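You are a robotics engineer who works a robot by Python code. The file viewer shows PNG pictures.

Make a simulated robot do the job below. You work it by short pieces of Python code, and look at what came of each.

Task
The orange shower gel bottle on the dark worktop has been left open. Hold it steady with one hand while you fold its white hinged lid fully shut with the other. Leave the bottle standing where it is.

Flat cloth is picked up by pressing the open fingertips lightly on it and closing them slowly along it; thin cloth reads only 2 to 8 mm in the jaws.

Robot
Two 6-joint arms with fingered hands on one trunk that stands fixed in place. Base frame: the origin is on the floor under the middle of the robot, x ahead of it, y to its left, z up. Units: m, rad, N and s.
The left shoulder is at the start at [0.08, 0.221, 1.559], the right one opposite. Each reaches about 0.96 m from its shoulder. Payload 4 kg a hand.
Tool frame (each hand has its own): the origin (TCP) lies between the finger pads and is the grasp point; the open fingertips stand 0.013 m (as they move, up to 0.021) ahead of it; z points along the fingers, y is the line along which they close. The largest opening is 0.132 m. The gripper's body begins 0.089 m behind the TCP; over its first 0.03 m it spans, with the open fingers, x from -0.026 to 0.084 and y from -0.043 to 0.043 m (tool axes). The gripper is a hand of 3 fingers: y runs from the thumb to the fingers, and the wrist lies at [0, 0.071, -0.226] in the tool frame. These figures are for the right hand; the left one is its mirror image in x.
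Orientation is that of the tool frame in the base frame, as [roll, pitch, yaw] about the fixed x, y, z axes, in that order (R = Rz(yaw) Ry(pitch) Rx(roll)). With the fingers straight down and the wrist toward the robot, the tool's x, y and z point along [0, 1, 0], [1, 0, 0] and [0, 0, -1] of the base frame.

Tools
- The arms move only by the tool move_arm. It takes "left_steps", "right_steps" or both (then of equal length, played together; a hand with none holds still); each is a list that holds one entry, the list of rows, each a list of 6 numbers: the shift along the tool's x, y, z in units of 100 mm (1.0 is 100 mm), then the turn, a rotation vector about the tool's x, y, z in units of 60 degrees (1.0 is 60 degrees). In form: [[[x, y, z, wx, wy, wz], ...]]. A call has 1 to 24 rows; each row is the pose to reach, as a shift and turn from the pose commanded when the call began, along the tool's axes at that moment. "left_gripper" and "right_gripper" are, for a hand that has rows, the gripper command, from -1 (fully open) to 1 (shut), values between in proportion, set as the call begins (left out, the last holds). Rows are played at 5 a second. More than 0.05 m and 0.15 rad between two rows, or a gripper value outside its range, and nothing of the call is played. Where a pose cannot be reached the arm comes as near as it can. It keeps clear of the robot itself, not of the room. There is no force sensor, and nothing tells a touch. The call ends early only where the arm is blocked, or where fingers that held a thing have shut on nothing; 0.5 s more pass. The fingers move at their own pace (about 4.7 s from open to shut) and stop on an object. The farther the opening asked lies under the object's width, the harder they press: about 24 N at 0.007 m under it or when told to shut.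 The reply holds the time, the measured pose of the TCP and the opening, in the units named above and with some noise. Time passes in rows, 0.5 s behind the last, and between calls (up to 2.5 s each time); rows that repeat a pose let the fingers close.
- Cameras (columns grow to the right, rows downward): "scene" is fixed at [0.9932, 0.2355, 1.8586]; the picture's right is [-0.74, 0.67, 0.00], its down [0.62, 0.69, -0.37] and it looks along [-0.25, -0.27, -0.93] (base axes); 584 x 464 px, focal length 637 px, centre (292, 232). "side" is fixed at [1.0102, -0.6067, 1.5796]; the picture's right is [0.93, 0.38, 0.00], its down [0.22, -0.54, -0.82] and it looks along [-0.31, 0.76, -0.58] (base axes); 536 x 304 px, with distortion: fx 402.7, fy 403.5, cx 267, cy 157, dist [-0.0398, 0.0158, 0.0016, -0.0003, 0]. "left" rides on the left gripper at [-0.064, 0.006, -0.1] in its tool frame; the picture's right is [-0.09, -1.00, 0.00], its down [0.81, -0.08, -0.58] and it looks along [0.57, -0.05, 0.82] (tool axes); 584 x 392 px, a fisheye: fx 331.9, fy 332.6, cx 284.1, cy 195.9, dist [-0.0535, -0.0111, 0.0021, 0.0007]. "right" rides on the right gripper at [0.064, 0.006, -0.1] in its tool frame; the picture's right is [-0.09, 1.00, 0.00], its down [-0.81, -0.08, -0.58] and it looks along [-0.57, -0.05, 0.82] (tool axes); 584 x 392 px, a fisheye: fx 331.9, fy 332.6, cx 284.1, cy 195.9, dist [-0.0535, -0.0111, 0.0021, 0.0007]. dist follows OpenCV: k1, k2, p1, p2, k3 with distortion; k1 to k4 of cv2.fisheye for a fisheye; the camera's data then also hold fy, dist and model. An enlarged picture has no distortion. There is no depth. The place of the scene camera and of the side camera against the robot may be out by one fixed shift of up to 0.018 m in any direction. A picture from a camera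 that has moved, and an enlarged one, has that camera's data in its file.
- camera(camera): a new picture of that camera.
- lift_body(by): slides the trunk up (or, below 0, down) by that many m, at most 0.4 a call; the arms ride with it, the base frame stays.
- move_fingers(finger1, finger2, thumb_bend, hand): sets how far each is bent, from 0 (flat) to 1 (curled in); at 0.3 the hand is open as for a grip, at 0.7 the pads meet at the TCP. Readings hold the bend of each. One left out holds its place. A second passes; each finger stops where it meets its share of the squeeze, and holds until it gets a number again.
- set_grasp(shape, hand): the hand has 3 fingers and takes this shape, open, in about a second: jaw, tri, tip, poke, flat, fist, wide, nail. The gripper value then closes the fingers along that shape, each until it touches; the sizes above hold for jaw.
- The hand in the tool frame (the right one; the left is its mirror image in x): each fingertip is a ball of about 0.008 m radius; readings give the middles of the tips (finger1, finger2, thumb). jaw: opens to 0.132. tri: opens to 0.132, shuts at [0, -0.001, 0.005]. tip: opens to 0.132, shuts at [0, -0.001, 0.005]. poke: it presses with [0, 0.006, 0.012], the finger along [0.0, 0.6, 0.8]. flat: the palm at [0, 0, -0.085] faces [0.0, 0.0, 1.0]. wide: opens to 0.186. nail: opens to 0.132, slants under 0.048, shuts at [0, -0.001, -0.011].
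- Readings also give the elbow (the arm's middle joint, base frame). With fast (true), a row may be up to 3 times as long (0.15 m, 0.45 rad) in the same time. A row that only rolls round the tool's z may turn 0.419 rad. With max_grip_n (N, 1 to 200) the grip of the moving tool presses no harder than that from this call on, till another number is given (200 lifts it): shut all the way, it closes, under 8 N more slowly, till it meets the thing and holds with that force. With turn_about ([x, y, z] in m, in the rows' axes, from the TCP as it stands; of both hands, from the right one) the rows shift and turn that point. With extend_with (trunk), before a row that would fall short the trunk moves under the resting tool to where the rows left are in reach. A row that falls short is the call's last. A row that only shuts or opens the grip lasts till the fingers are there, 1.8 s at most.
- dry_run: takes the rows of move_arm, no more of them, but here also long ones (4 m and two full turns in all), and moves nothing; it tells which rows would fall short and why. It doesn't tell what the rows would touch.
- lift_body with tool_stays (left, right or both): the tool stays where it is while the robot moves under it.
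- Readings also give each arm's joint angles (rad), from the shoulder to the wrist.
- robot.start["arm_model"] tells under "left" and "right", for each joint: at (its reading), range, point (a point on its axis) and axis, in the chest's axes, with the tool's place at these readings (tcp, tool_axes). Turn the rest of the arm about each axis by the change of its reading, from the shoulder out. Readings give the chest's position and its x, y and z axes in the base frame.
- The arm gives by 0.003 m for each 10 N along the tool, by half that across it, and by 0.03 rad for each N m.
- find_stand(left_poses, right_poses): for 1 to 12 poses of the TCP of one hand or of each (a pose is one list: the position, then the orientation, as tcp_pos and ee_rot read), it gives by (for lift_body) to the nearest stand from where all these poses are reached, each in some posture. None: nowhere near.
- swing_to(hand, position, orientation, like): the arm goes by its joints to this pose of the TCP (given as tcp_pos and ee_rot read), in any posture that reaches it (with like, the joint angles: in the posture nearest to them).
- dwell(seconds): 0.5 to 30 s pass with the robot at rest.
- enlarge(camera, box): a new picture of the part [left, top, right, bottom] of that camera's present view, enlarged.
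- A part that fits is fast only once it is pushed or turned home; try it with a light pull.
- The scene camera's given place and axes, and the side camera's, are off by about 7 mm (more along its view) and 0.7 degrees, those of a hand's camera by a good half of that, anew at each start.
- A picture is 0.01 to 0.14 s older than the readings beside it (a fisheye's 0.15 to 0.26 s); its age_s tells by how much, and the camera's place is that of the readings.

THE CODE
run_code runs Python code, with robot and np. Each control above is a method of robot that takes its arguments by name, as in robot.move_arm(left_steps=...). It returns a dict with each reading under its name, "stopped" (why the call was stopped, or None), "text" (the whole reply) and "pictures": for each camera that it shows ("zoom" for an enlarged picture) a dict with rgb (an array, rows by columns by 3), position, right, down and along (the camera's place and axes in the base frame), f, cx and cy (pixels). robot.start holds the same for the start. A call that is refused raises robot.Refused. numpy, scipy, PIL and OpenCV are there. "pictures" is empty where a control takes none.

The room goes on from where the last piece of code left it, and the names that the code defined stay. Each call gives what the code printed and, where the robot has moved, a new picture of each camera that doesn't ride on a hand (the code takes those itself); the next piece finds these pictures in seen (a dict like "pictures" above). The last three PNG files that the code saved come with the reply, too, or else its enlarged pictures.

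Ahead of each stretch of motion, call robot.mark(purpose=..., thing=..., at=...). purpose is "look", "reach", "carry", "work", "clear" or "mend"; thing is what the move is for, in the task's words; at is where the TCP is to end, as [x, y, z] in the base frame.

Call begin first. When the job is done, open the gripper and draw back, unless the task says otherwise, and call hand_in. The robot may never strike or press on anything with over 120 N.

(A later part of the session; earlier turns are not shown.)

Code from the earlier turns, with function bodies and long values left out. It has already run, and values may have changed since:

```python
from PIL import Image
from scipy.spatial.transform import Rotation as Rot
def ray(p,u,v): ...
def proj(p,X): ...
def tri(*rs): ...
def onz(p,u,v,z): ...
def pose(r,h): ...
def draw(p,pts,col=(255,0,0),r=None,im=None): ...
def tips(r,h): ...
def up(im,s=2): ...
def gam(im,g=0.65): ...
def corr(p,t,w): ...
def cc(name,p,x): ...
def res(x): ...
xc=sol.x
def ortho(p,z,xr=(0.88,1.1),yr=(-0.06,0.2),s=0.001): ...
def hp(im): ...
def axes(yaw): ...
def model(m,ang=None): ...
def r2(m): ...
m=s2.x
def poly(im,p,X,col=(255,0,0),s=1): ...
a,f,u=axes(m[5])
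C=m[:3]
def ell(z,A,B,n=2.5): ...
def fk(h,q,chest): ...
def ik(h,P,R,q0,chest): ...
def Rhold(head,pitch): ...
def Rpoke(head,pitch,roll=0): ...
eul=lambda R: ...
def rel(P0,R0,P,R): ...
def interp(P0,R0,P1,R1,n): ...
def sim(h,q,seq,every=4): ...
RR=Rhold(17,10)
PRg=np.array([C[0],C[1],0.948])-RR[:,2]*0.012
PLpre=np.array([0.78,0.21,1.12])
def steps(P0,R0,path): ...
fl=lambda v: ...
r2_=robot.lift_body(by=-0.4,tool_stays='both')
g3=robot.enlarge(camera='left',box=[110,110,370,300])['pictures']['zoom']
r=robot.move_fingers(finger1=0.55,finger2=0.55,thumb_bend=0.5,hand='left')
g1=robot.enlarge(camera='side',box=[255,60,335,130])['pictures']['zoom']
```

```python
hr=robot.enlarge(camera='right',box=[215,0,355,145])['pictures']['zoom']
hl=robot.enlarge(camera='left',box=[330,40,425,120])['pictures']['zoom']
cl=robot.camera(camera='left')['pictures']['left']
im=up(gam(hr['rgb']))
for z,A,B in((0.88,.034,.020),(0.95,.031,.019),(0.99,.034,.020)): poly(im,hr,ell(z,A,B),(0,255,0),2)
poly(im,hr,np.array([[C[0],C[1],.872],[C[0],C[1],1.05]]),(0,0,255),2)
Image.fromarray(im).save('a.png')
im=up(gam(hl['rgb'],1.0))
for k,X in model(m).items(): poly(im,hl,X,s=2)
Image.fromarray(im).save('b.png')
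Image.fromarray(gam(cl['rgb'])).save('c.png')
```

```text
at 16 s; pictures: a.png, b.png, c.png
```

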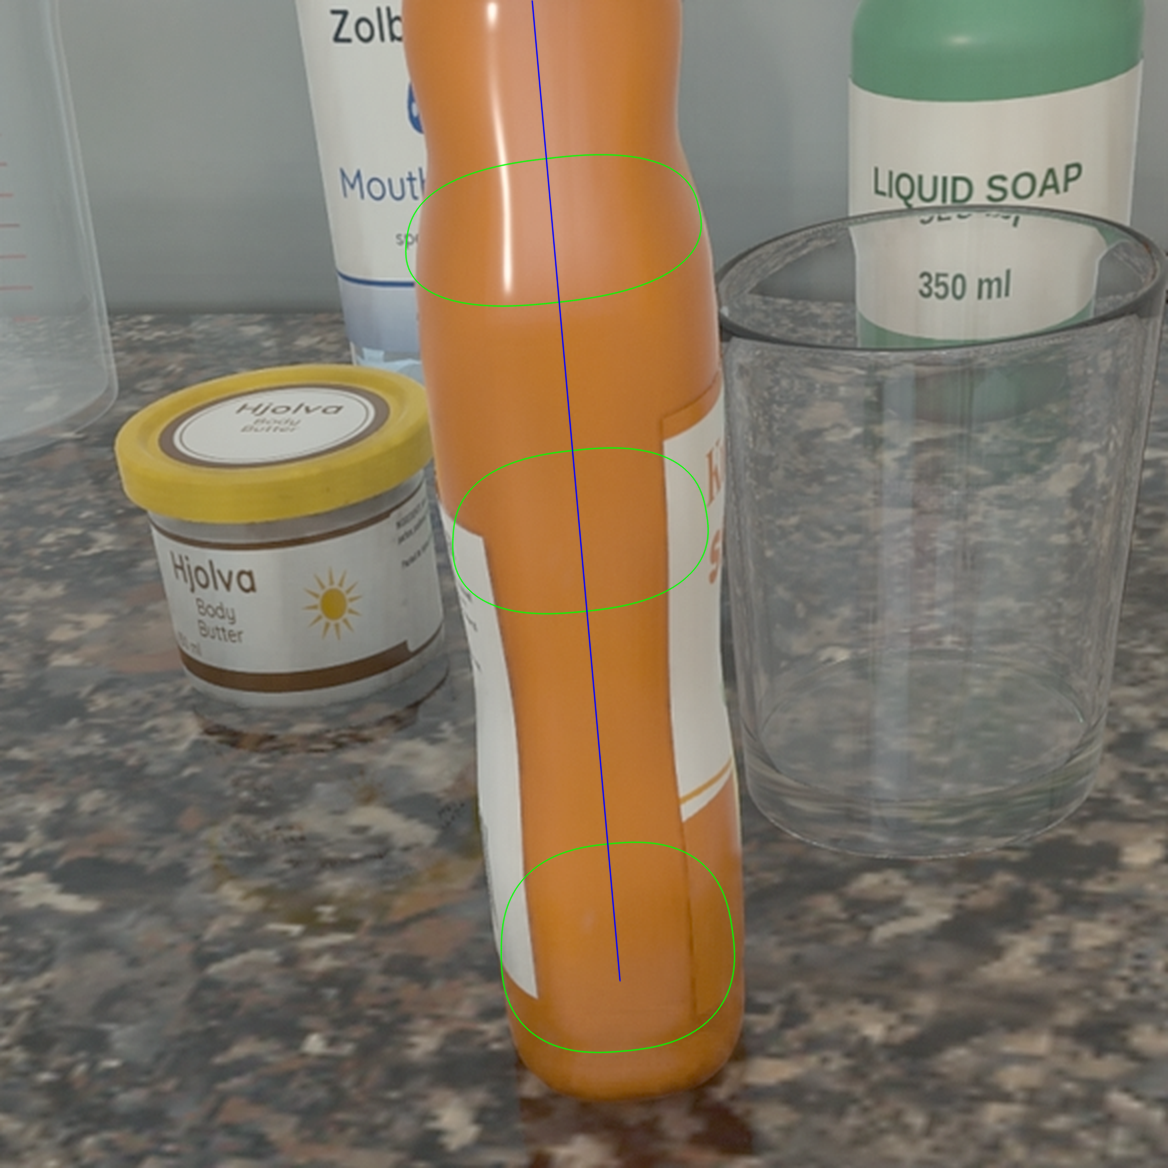

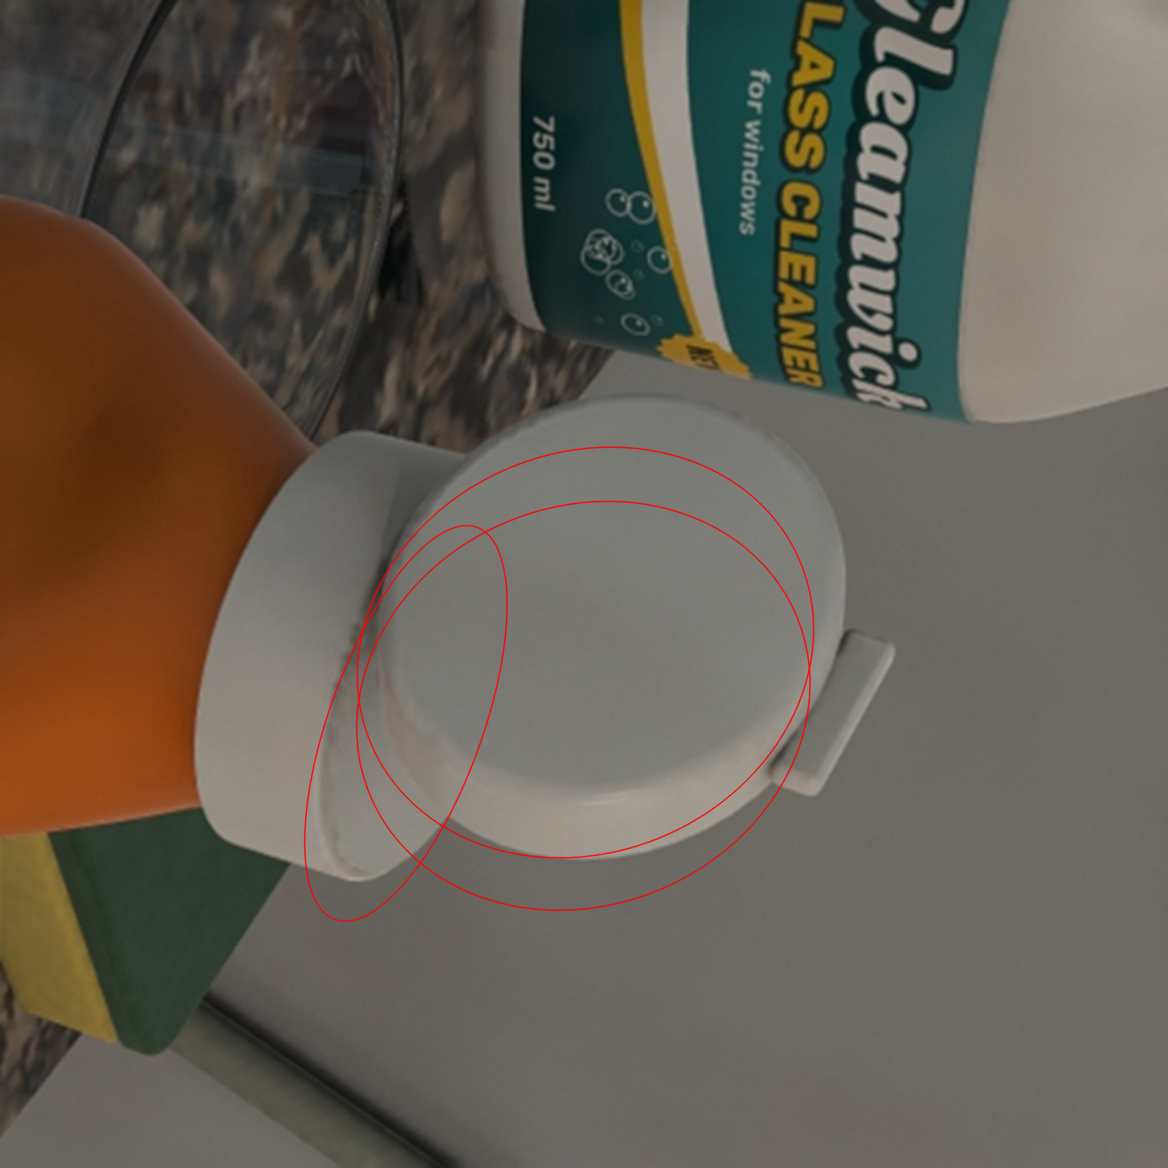

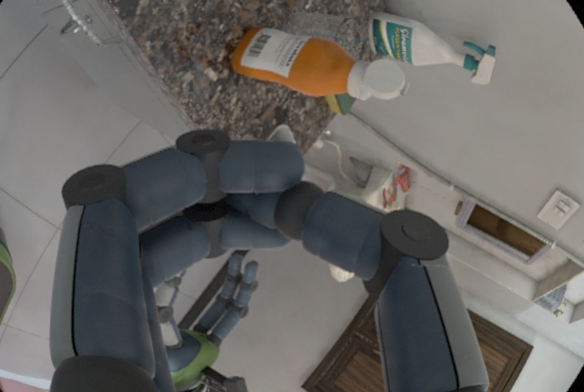

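```python
robot.mark(purpose='mend',thing='white hinged lid',at=fl(PLpre))
r=robot.set_grasp(shape='jaw',hand='left')
print(r['left_bend'],r['left_fingertips'],r['stopped'],r['clock'],r['left_gripper_width'])
g1=robot.enlarge(camera='side',box=[255,50,335,130])['pictures']['zoom']
```

```text
[0.32, 0.32, 0.25] [[-0.012, 0.0702, 0.006], [0.0124, 0.0699, 0.006], [0.0, -0.0717, 0.0052]] None 17.0 0.1312
at 17 s; pictures: scene, side, 060_zoom.png
```

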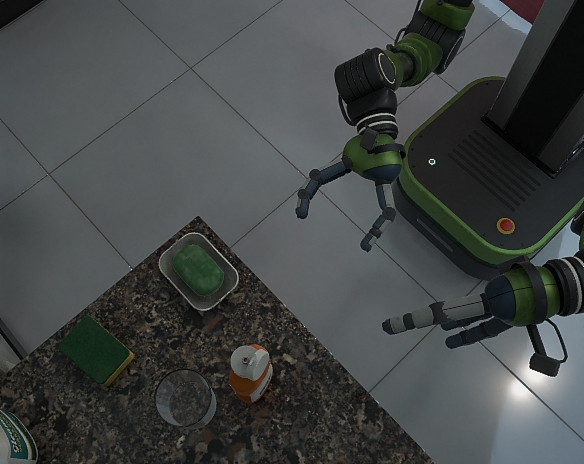

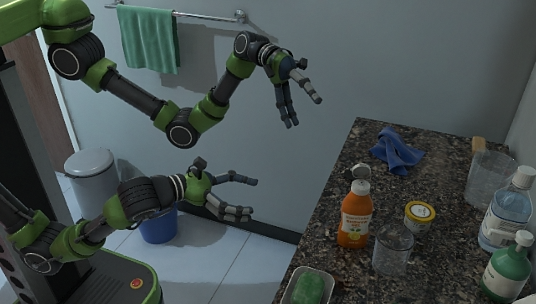

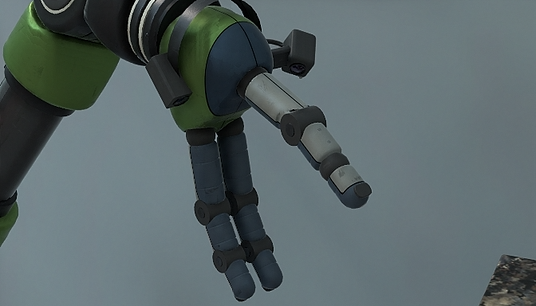

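```python
last=r
Hh=C-f*0.0185+u*0.001   # hinge
TIP=np.array([0.012,0.074,0.005])
RL2=Rpoke(-27,27,15)
def lidpt(phi,s=0.027,hgt=0.0185,aa=-0.003):
    phi=np.radians(phi);return Hh+a*aa+(f*np.cos(phi)+u*np.sin(phi))*s+(-f*np.sin(phi)+u*np.cos(phi))*hgt
tipb=lidpt(80)-f*0.025
PLb=tipb-RL2@TIP
PRg=np.array([C[0],C[1],0.948])-RR[:,2]*0.008+f*0.0005
print(tipb,PLb,PRg)
n=12
ss=np.arange(1,n+1)/n;ss=0.5*ss+0.5*(3*ss**2-2*ss**3);ss=1-(1-ss)**1.2
def along(P0,R0,P1,R1,ss):
    w=Rot.from_matrix(R0.T@R1).as_rotvec();return [(P0+(P1-P0)*s,R0@Rot.from_rotvec(w*s).as_matrix()) for s in ss]
pL=along(*pose(last,'left'),PLb,RL2,ss);pR=along(*pose(last,'right'),PRg,RR,ss)
print(steps(*pose(last,'left'),pL),steps(*pose(last,'right'),pR))
chn=np.array(last['chest position'])
arc=[(lidpt(ph)-RL2@TIP,RL2) for ph in(80,60,40,20,0,-15)]
sim('left',last['left_joint angles'],[(P,R,chn) for P,R in pL+arc],3)
sim('right',last['right_joint angles'],[(P,R,chn) for P,R in pR],4)
rowsL=[rel(*pose(last,'left'),P,R) for P,R in pL];rowsR=[rel(*pose(last,'right'),P,R) for P,R in pR]
print(robot.dry_run(left_steps=[rowsL+[rel(*pose(last,'left'),P,R) for P,R in arc]],right_steps=[rowsR+[rowsR[-1]]*6])['text'])
```

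```text
[0.9331 0.1324 1.0778] [0.9559 0.1123 1.1466] [0.9455 0.076  0.9494]
[0.0225 0.0352] [0.026  0.0004]
left 2 [0.8208 0.1867 1.126 ] [ 0.1496  0.9091  0.      1.5666  0.8812 -1.0523  2.5891] 0.0 elbow [0.3942 0.2694 0.9606] wrist [0.6326 0.3054 1.2061]
left 5 [0.8787 0.1548 1.1348] [ 0.0864  0.9969  0.      1.3383  0.9596 -0.8857  2.3723] 0.0 elbow [0.4129 0.2508 0.9894] wrist [0.685  0.2744 1.1986]
left 8 [0.9297 0.1267 1.1426] [ 0.0392  1.1064  0.      1.0742  1.116  -0.7461  2.0951] 0.0 elbow [0.4306 0.2356 1.027 ] wrist [0.7325 0.2475 1.1917]
left 11 [0.9559 0.1123 1.1466] [ 0.0177  1.1843  0.      0.8947  1.2538 -0.6832  1.8913] 0.0 elbow [0.4402 0.2282 1.0549] wrist [0.7574 0.2338 1.1881]
left 14 [0.9699 0.0671 1.1483] [-0.0479  1.2502  0.      0.7595  1.289  -0.607   1.8098] 0.0 elbow [0.446  0.2042 1.0789] wrist [0.7714 0.1886 1.1898]
left 17 [0.9764 0.046  1.1276] [-0.0775  1.2586  0.      0.6789  1.3734 -0.5633  1.6947] 0.0 elbow [0.446  0.1933 1.082 ] wrist [0.7779 0.1675 1.1692]
right 3 [0.8003 0.0313 0.9778] [-0.2208  0.5685  0.      1.5683  0.958  -1.0191  0.913 ] 0.0 elbow [ 0.3067 -0.1686  0.8654] wrist [ 0.6083 -0.1009  1.0168]
right 7 [0.8941 0.0602 0.9595] [-0.2323  0.8305  0.      1.0333  1.1211 -0.8719  0.6287] 0.0 elbow [ 0.3729 -0.1502  0.9361] wrist [ 0.7022 -0.0723  0.9985]
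right 11 [0.9455 0.076  0.9494] [-0.2372  1.11    0.      0.4557  1.3845 -0.7733  0.2434] 0.0 elbow [ 0.4214 -0.1369  1.0282] wrist [ 0.7537 -0.0566  0.9885]
every row is in reach
left fingertips at the last pose, as now bent (base frame): [[0.968, 0.083, 1.07], [0.955, 0.063, 1.064], [1.0, 0.012, 1.19]]
right fingertips at the last pose, as now bent (base frame): [[0.967, 0.029, 0.959], [0.963, 0.027, 0.936], [0.933, 0.13, 0.948]]
at 17 s; pictures: scene, side
```

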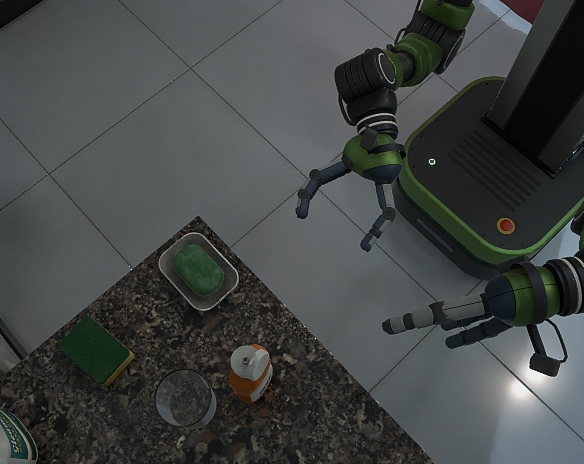

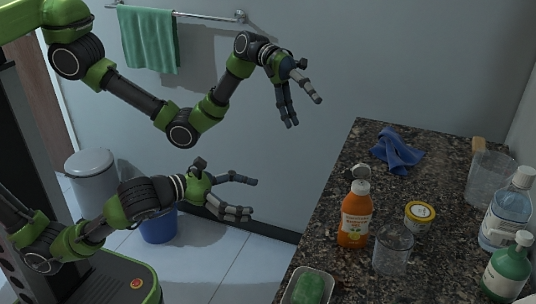

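```python
robot.mark(purpose='reach',thing='orange shower gel bottle',at=fl(PRg))
r3=robot.move_arm(left_steps=[rowsL],right_steps=[rowsR])
print(r3['text']);last=r3
cr=robot.camera(camera='right')['pictures']['right'];cl=robot.camera(camera='left')['pictures']['left']
k1=robot.enlarge(camera='side',box=[300,135,410,250])['pictures']['zoom']
k2=robot.enlarge(camera='scene',box=[200,315,320,425])['pictures']['zoom']
for nm,p in(('a',cc('side',k1,xc)),('b',cc('scene',k2,xc))):
    im=up(draw(p,np.vstack([tips(r3,'left'),tips(r3,'right')]),r=.008,im=gam(p['rgb'])))
    for k,X in model(m).items(): poly(im,p,X,(0,255,0),s=2)
    Image.fromarray(im).save(nm+'.png')
Image.fromarray(gam(np.vstack([cl['rgb'],cr['rgb']]))).save('c.png')
```

```text
clock: 20.8
left_tcp_pos: [0.9547, 0.1122, 1.1488]
left_ee_rot: [-2.055, 0.231, -2.165]
left_gripper_width: 0.1318
left_shape: jaw
left_bend: [0.3, 0.3, 0.24]
left_fingertips: [[-0.0128, 0.0749, 0.0055], [0.012, 0.0735, 0.005], [0.0002, -0.0755, 0.0039]]
left_joint angles: [0.017, 1.166, 0.0, 0.949, 1.218, -0.693, 1.937]
left_elbow: [0.4391, 0.2286, 1.0438]
right_tcp_pos: [0.9446, 0.0773, 0.9474]
right_ee_rot: [-3.129, -1.397, 0.289]
right_gripper_width: 0.0892
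right_shape: jaw
right_bend: [0.43, 0.43, 0.43]
right_fingertips: [[0.0121, 0.0534, 0.0047], [-0.011, 0.0526, 0.0048], [-0.0003, -0.053, 0.0043]]
right_joint angles: [-0.239, 1.058, 0.0, 0.567, 1.332, -0.789, 0.319]
right_elbow: [0.4145, -0.1404, 1.0107]
left joints allow a turn about the tool's z of: [0.873, -0.524]
right joints allow a turn about the tool's z of: [1.222, -4.538]
trunk travel left (down, up): [-0.412, 0.428]
chest position: [0.006, 0.0009, 1.1616]
chest axes: [[1.0, 0.0, -0.0045], [0.0, 1.0, -0.0005], [0.0045, 0.0005, 1.0]]
at 21 s; pictures: scene, side, a.png, b.png, c.png
```

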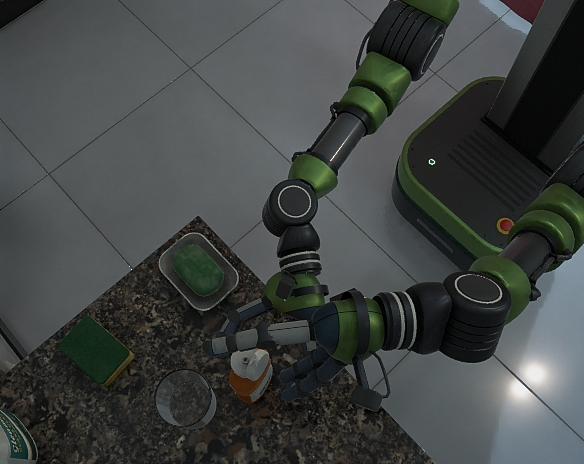

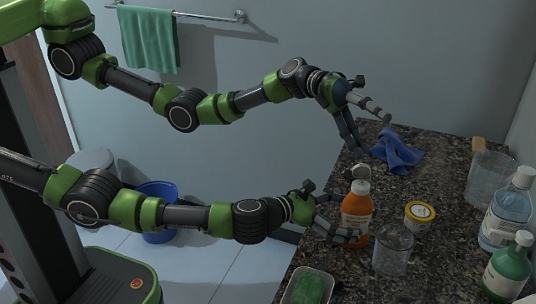

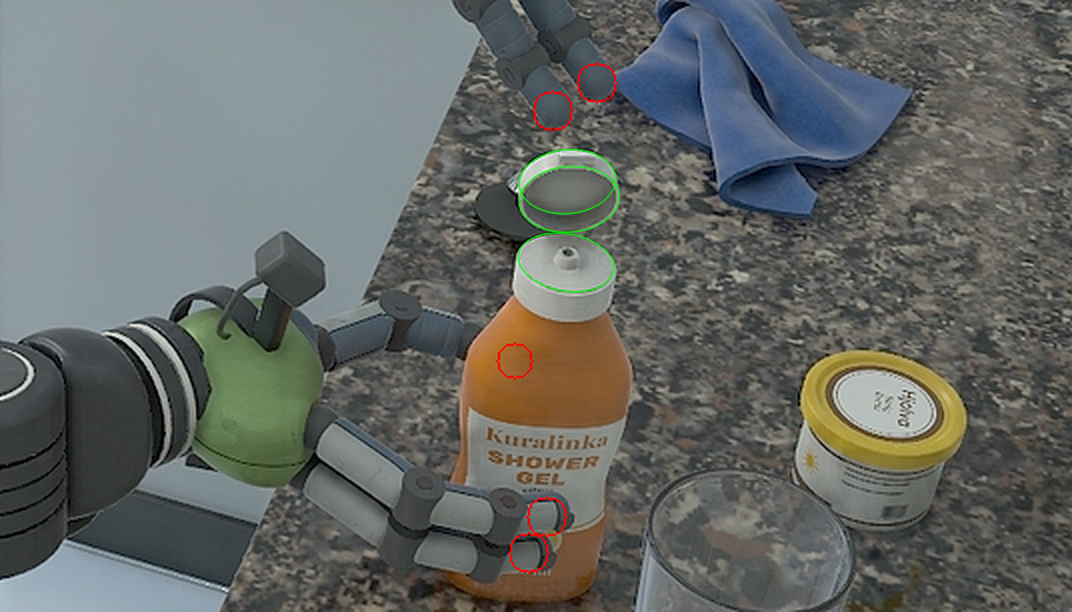

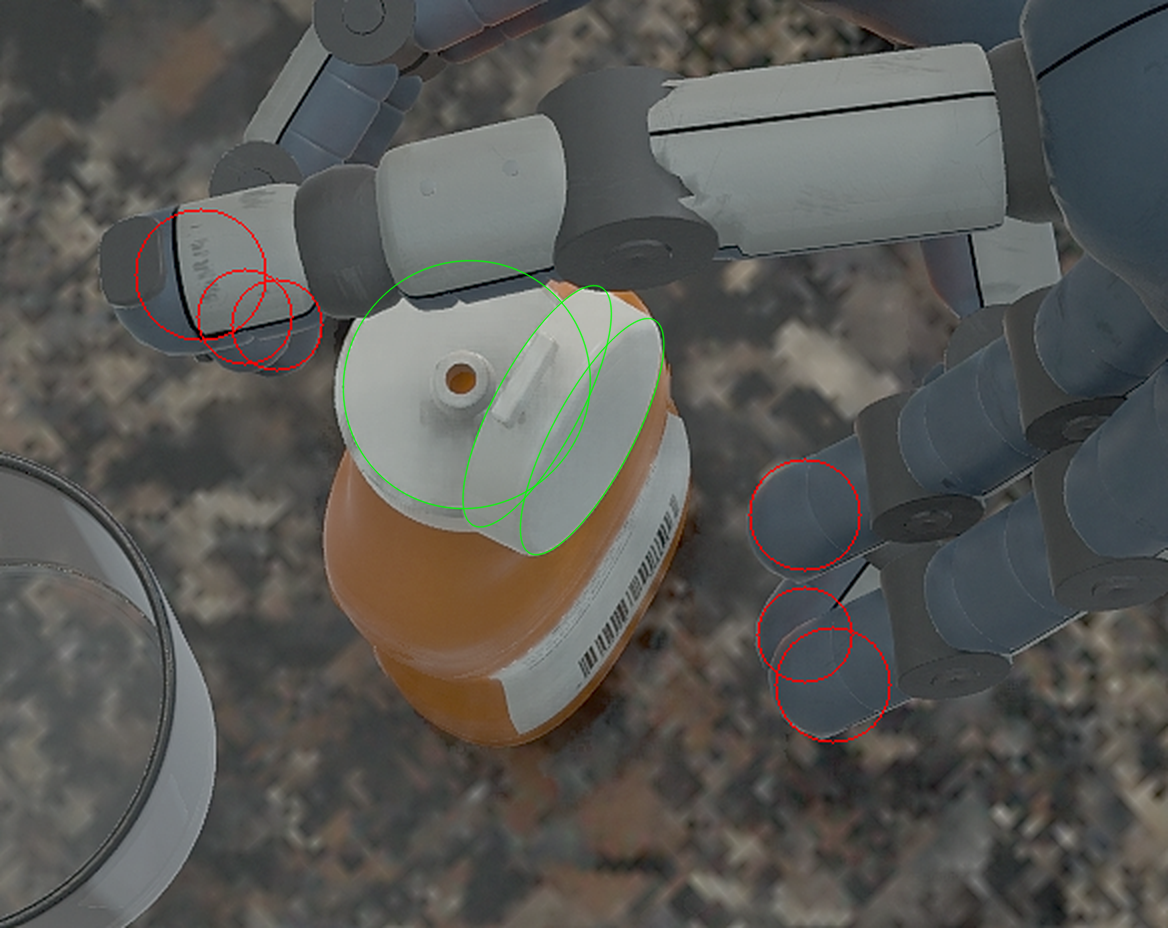

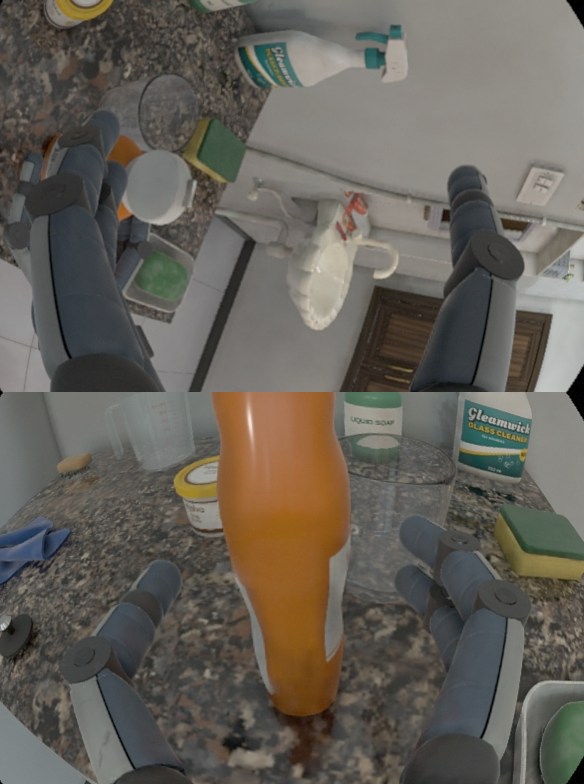

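```python
robot.mark(purpose='reach',thing='orange shower gel bottle',at=fl(PRg))
r4=robot.move_arm(right_steps=[[[0,0,0,0,0,0]]],right_gripper=1,max_grip_n=10)
print(r4['text']);last=r4
def look(r,ang=None):
    k1=robot.enlarge(camera='side',box=[315,140,405,250])['pictures']['zoom']
    k2=robot.enlarge(camera='scene',box=[205,325,305,415])['pictures']['zoom']
    for nm,p in(('a',cc('side',k1,xc)),('b',cc('scene',k2,xc))):
        im=up(gam(p['rgb']))
        poly(im,p,model(m)['deck'],(0,255,0),s=2)
        Image.fromarray(im).save(nm+'.png')
    cr=robot.camera(camera='right')['pictures']['right'];cl=robot.camera(camera='left')['pictures']['left']
    Image.fromarray(gam(np.vstack([cl['rgb'],cr['rgb']]))).save('c.png')
look(r4)
```

```text
clock: 23.6
left_tcp_pos: [0.9548, 0.1122, 1.1487]
left_ee_rot: [-2.055, 0.231, -2.165]
left_gripper_width: 0.1318
left_shape: jaw
left_bend: [0.3, 0.3, 0.24]
left_fingertips: [[-0.0128, 0.0749, 0.0055], [0.012, 0.0735, 0.005], [0.0002, -0.0755, 0.0039]]
left_joint angles: [0.017, 1.166, 0.0, 0.951, 1.218, -0.693, 1.939]
left_elbow: [0.4391, 0.2286, 1.0438]
right_tcp_pos: [0.9445, 0.0776, 0.9476]
right_ee_rot: [-3.129, -1.397, 0.289]
right_gripper_width: 0.0352
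right_shape: jaw
right_bend: [0.59, 0.59, 0.6]
right_fingertips: [[0.012, 0.027, 0.0058], [-0.0114, 0.026, 0.0056], [0.0001, -0.0239, 0.0031]]
right_joint angles: [-0.241, 1.056, 0.0, 0.572, 1.328, -0.789, 0.323]
right_elbow: [0.4148, -0.1383, 1.0102]
right joints allow a turn about the tool's z of: [1.222, -4.538]
trunk travel left (down, up): [-0.412, 0.428]
chest position: [0.0061, 0.0009, 1.1616]
chest axes: [[1.0, 0.0, -0.0046], [0.0, 1.0, -0.0005], [0.0046, 0.0005, 1.0]]
at 24 s; pictures: scene, side, a.png, b.png, c.png
```

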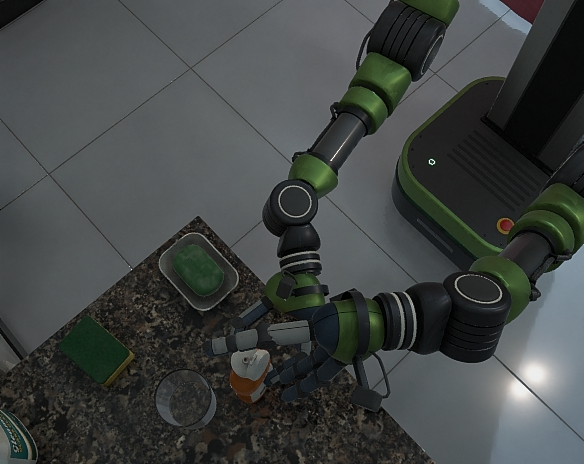

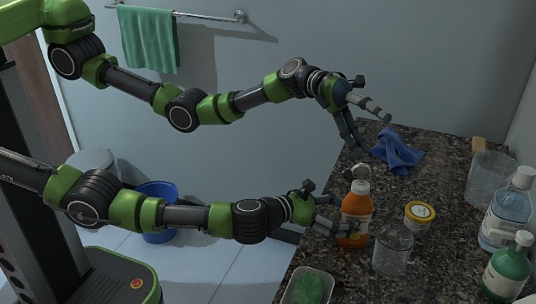

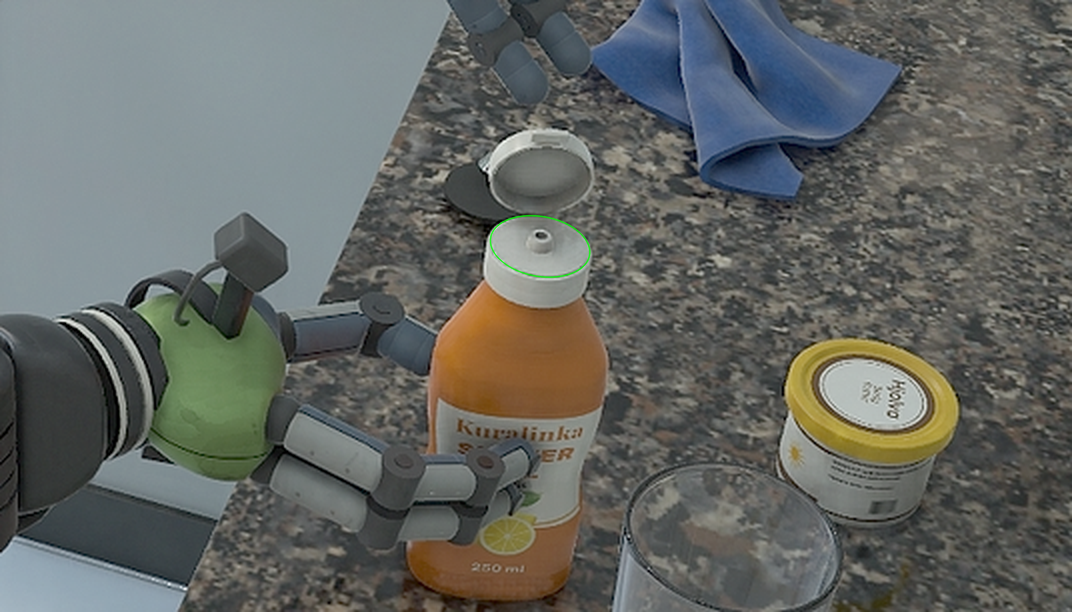

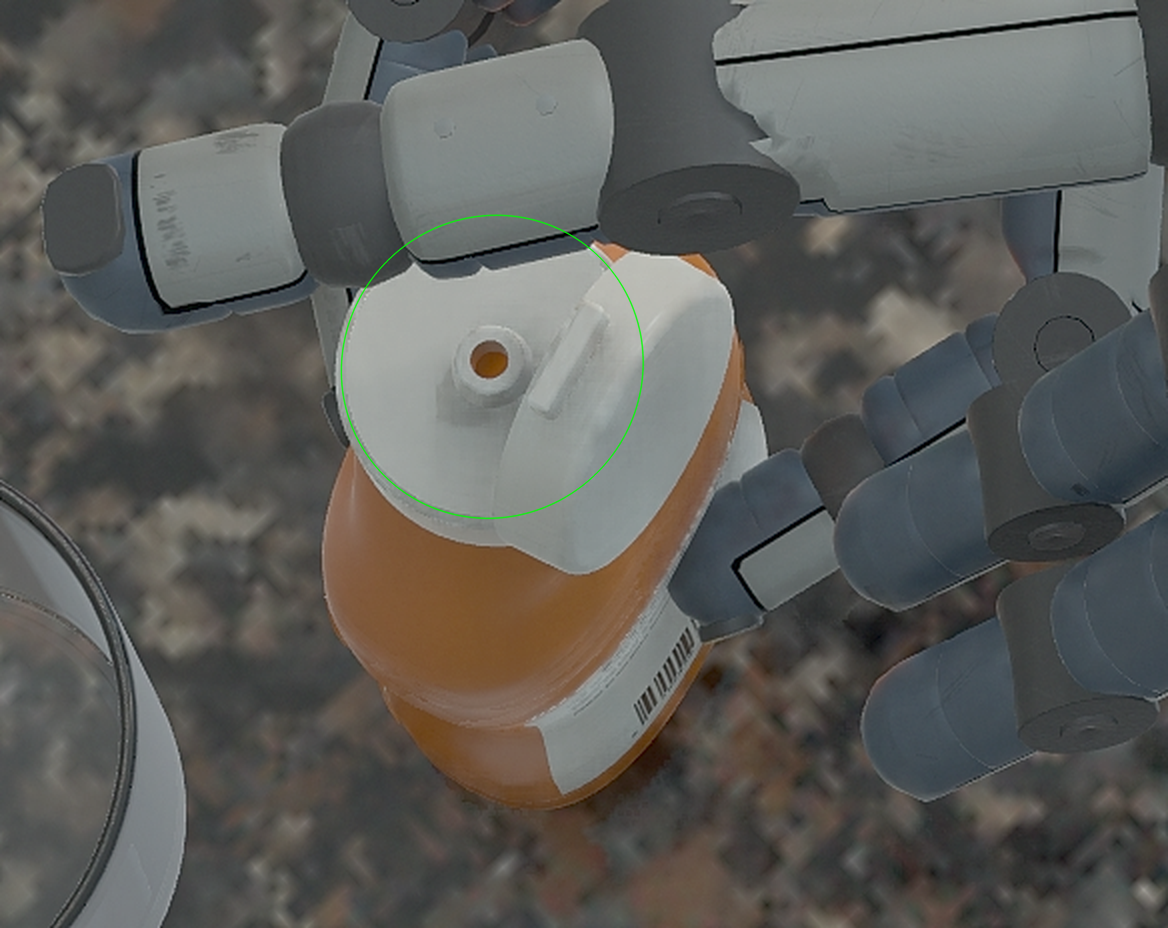

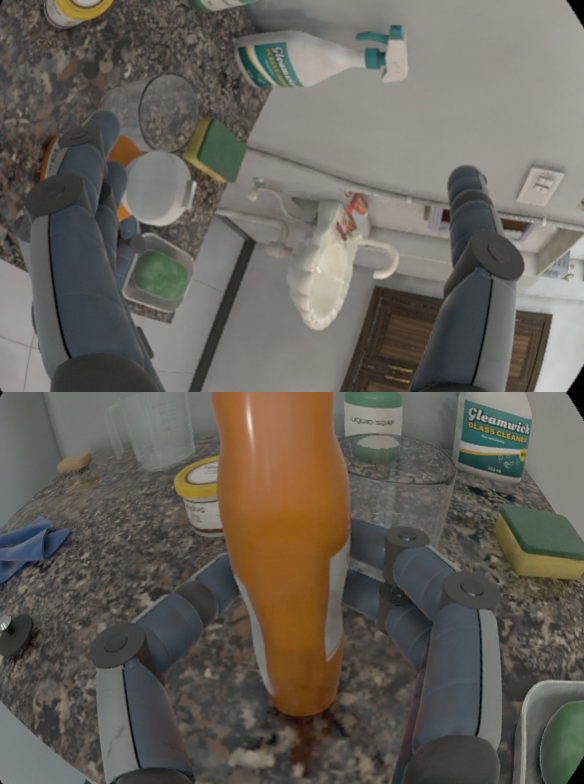

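```python
P0,R0=pose(last,'left');t0=P0+R0@TIP
tp=[t0+(lidpt(80,aa=-0.001)-t0)*s for s in(0.3,0.68)]+[lidpt(ph,aa=-0.001) for ph in(80,68,56,44,32,21,11,4)]
end=lidpt(0,aa=-0.001)
tp+=[end-u*d for d in(0.0005,0.003,0.0055)]
print(np.array(tp))
pL=[(t-R0@TIP,R0) for t in tp]
rows=[rel(P0,R0,P,R) for P,R in pL]
robot.mark(purpose='work',thing='white hinged lid',at=fl(pL[-1][0]))
r5=robot.move_arm(left_steps=[rows]);last=r5;cmdL=pL[-1][0]
print(r5['text']);print('cmd',cmdL,'tips',tips(r5,'left'))
def look2():
    k1=robot.enlarge(camera='side',box=[335,158,385,202])['pictures']['zoom']
    k2=robot.enlarge(camera='scene',box=[205,325,305,415])['pictures']['zoom']
    for nm,p in(('a',cc('side',k1,xc)),('b',cc('scene',k2,xc))):
        Image.fromarray(up(gam(p['rgb'],.8))).save(nm+'.png')
    cr=robot.camera(camera='right')['pictures']['right'];cl=robot.camera(camera='left')['pictures']['left']
    Image.fromarray(gam(np.vstack([cl['rgb'],cr['rgb']]))).save('c.png')
    return k1,k2
k1,k2=look2()
```

```text
[[0.9352 0.1253 1.0793]
 [0.9391 0.1165 1.0785]
 [0.9424 0.1091 1.0778]
 [0.9444 0.1029 1.08  ]
 [0.9464 0.0964 1.0808]
 [0.9484 0.0899 1.0801]
 [0.9503 0.0837 1.078 ]
 [0.9519 0.0784 1.075 ]
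 [0.9532 0.0742 1.0713]
 [0.954  0.0717 1.0684]
 [0.9544 0.0704 1.066 ]
 [0.9544 0.0704 1.0635]
 [0.9544 0.0704 1.061 ]]
clock: 26.8
left_tcp_pos: [0.9783, 0.0501, 1.1318]
left_ee_rot: [-2.056, 0.232, -2.162]
left_gripper_width: 0.1319
left_shape: jaw
left_bend: [0.3, 0.31, 0.24]
left_fingertips: [[-0.0128, 0.0749, 0.0055], [0.0121, 0.0712, 0.0053], [0.0002, -0.0755, 0.0039]]
left_joint angles: [-0.072, 1.243, 0.0, 0.733, 1.323, -0.576, 1.758]
left_elbow: [0.446, 0.1947, 1.0782]
right_tcp_pos: [0.9444, 0.0771, 0.9477]
right_ee_rot: [-3.129, -1.397, 0.289]
right_gripper_width: 0.0344
right_shape: jaw
right_bend: [0.59, 0.59, 0.6]
right_fingertips: [[0.0128, 0.0267, 0.0058], [-0.0114, 0.026, 0.0056], [0.0001, -0.0239, 0.0031]]
right_joint angles: [-0.239, 1.058, 0.0, 0.569, 1.332, -0.787, 0.319]
right_elbow: [0.4148, -0.1383, 1.0102]
left joints allow a turn about the tool's z of: [0.524, -0.349]
trunk travel left (down, up): [-0.412, 0.428]
chest position: [0.0057, 0.0007, 1.1617]
chest axes: [[1.0, 0.0, -0.0042], [0.0, 1.0, -0.0003], [0.0042, 0.0003, 1.0]]
cmd [0.9771 0.0504 1.1298] tips [[0.9691 0.0903 1.0678]
 [0.9564 0.0687 1.0653]
 [1.002  0.016  1.195 ]]
at 27 s; pictures: scene, side, a.png, b.png, c.png
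```

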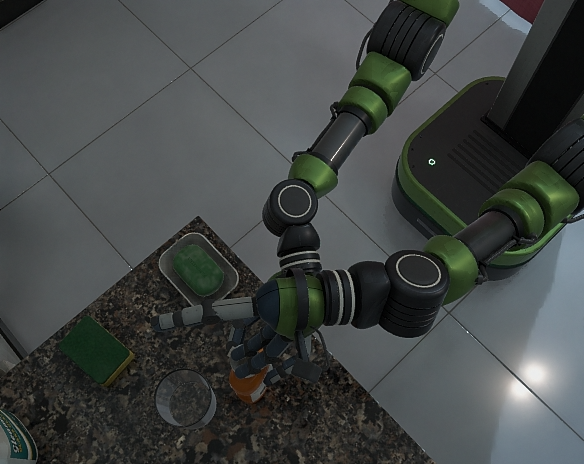

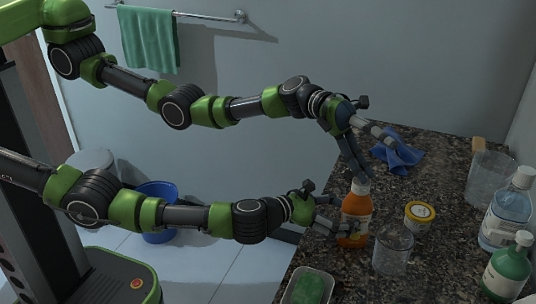

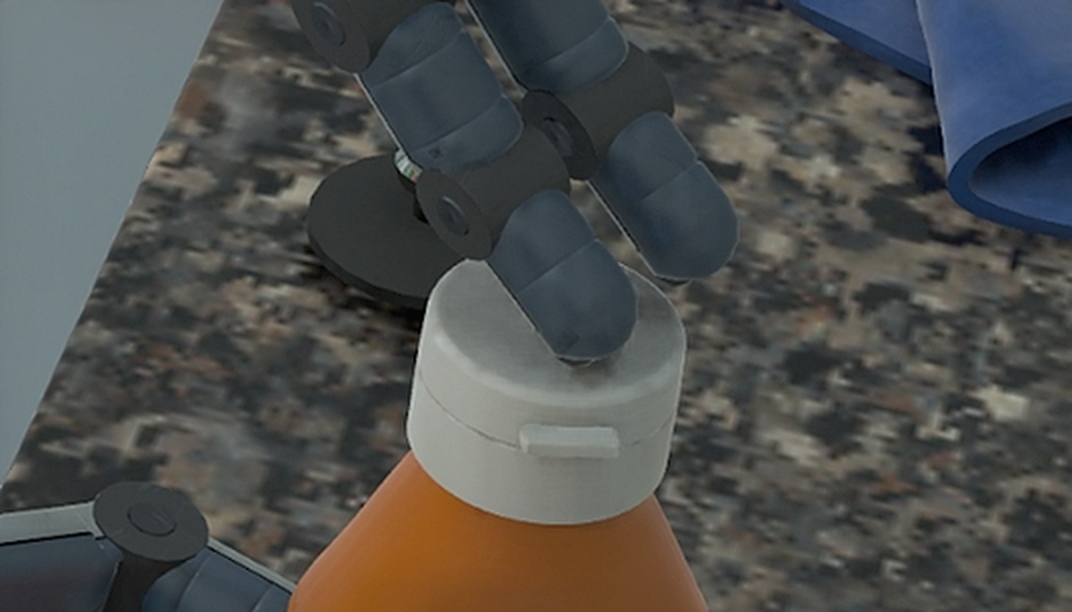

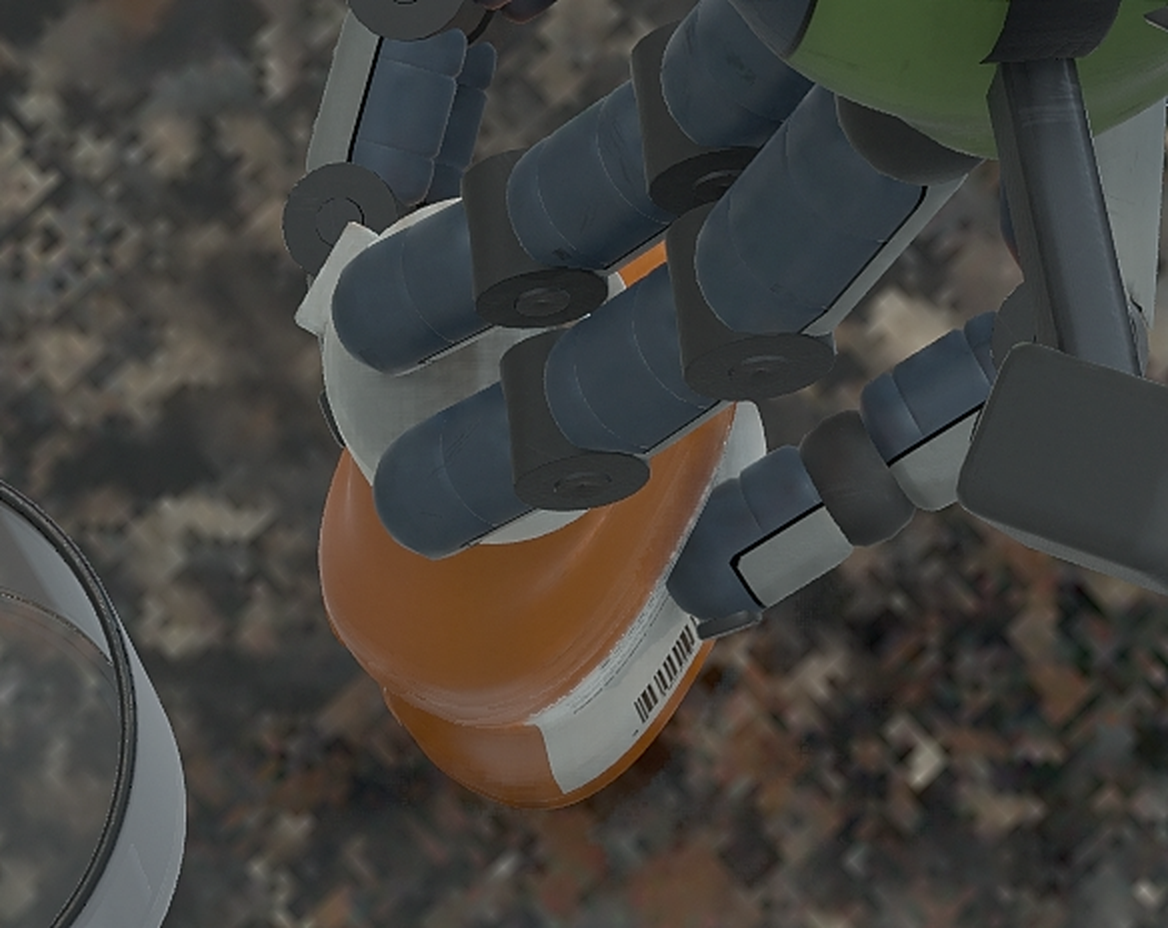

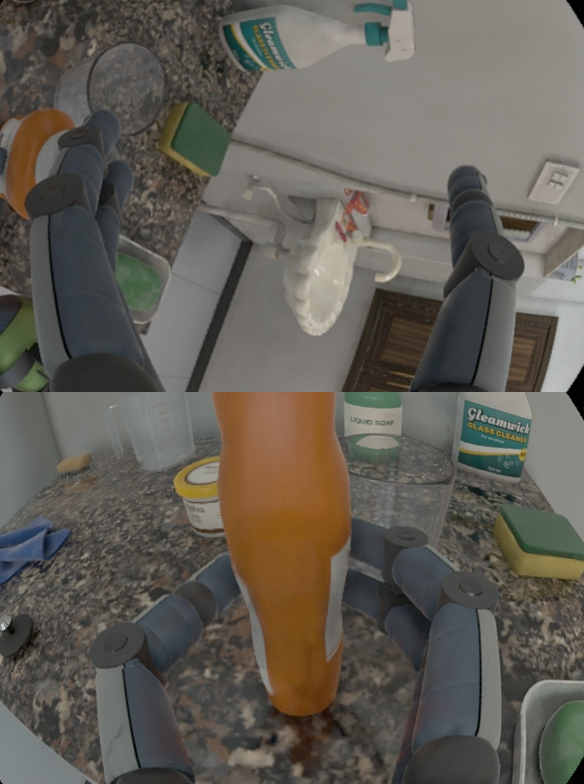

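```python
s_before=robot.enlarge(camera='side',box=[345,176,376,200])['pictures']['zoom']
P0,R0=pose(last,'left')
back=-axes(np.radians(-40))[0]
offs=[u*0.008,u*0.02+back*0.006,u*0.032+back*0.025,u*0.04+back*0.055,u*0.045+back*0.09,u*0.048+back*0.125,u*0.05+back*0.15,u*0.05+back*0.16]
robot.mark(purpose='clear',thing='white hinged lid',at=fl(cmdL+offs[-1]))
r6=robot.move_arm(left_steps=[[rel(P0,R0,P0+o,R0) for o in offs]]);last=r6
print(r6['text'])
s_after=robot.enlarge(camera='side',box=[345,176,376,200])['pictures']['zoom']
Image.fromarray(up(np.vstack([s_before['rgb'],s_after['rgb']]))).save('a.png')
cl=robot.camera(camera='left')['pictures']['left'];uv=proj(cl,C)[0];print(uv)
hl=robot.enlarge(camera='left',box=[int(uv[0]-45),max(0,int(uv[1]-45)),int(uv[0]+45),int(uv[1]+45)])['pictures']['zoom']
Image.fromarray(up(hl['rgb'])).save('b.png')
```

```text
clock: 29.0
left_tcp_pos: [0.8531, 0.1529, 1.1797]
left_ee_rot: [-2.054, 0.232, -2.162]
left_gripper_width: 0.1319
left_shape: jaw
left_bend: [0.3, 0.29, 0.24]
left_fingertips: [[-0.0128, 0.0749, 0.0055], [0.0124, 0.074, 0.0047], [0.0002, -0.0755, 0.0039]]
left_joint angles: [0.094, 0.967, 0.0, 1.504, 0.983, -0.908, 2.344]
left_elbow: [0.4079, 0.2518, 0.9794]
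right_tcp_pos: [0.9443, 0.0775, 0.9476]
right_ee_rot: [-3.129, -1.397, 0.289]
right_gripper_width: 0.0344
right_shape: jaw
right_bend: [0.59, 0.59, 0.6]
right_fingertips: [[0.0128, 0.0267, 0.0058], [-0.0114, 0.026, 0.0056], [0.0001, -0.0239, 0.0031]]
right_joint angles: [-0.241, 1.056, 0.0, 0.571, 1.33, -0.789, 0.321]
right_elbow: [0.4148, -0.1383, 1.0102]
left joints allow a turn about the tool's z of: [2.094, -0.349]
trunk travel left (down, up): [-0.412, 0.428]
chest position: [0.0059, 0.001, 1.1616]
chest axes: [[1.0, -0.0001, -0.0044], [0.0001, 1.0, -0.0006], [0.0044, 0.0006, 1.0]]
[217.2772 108.9135]
at 29 s; pictures: scene, side, a.png, b.png
```

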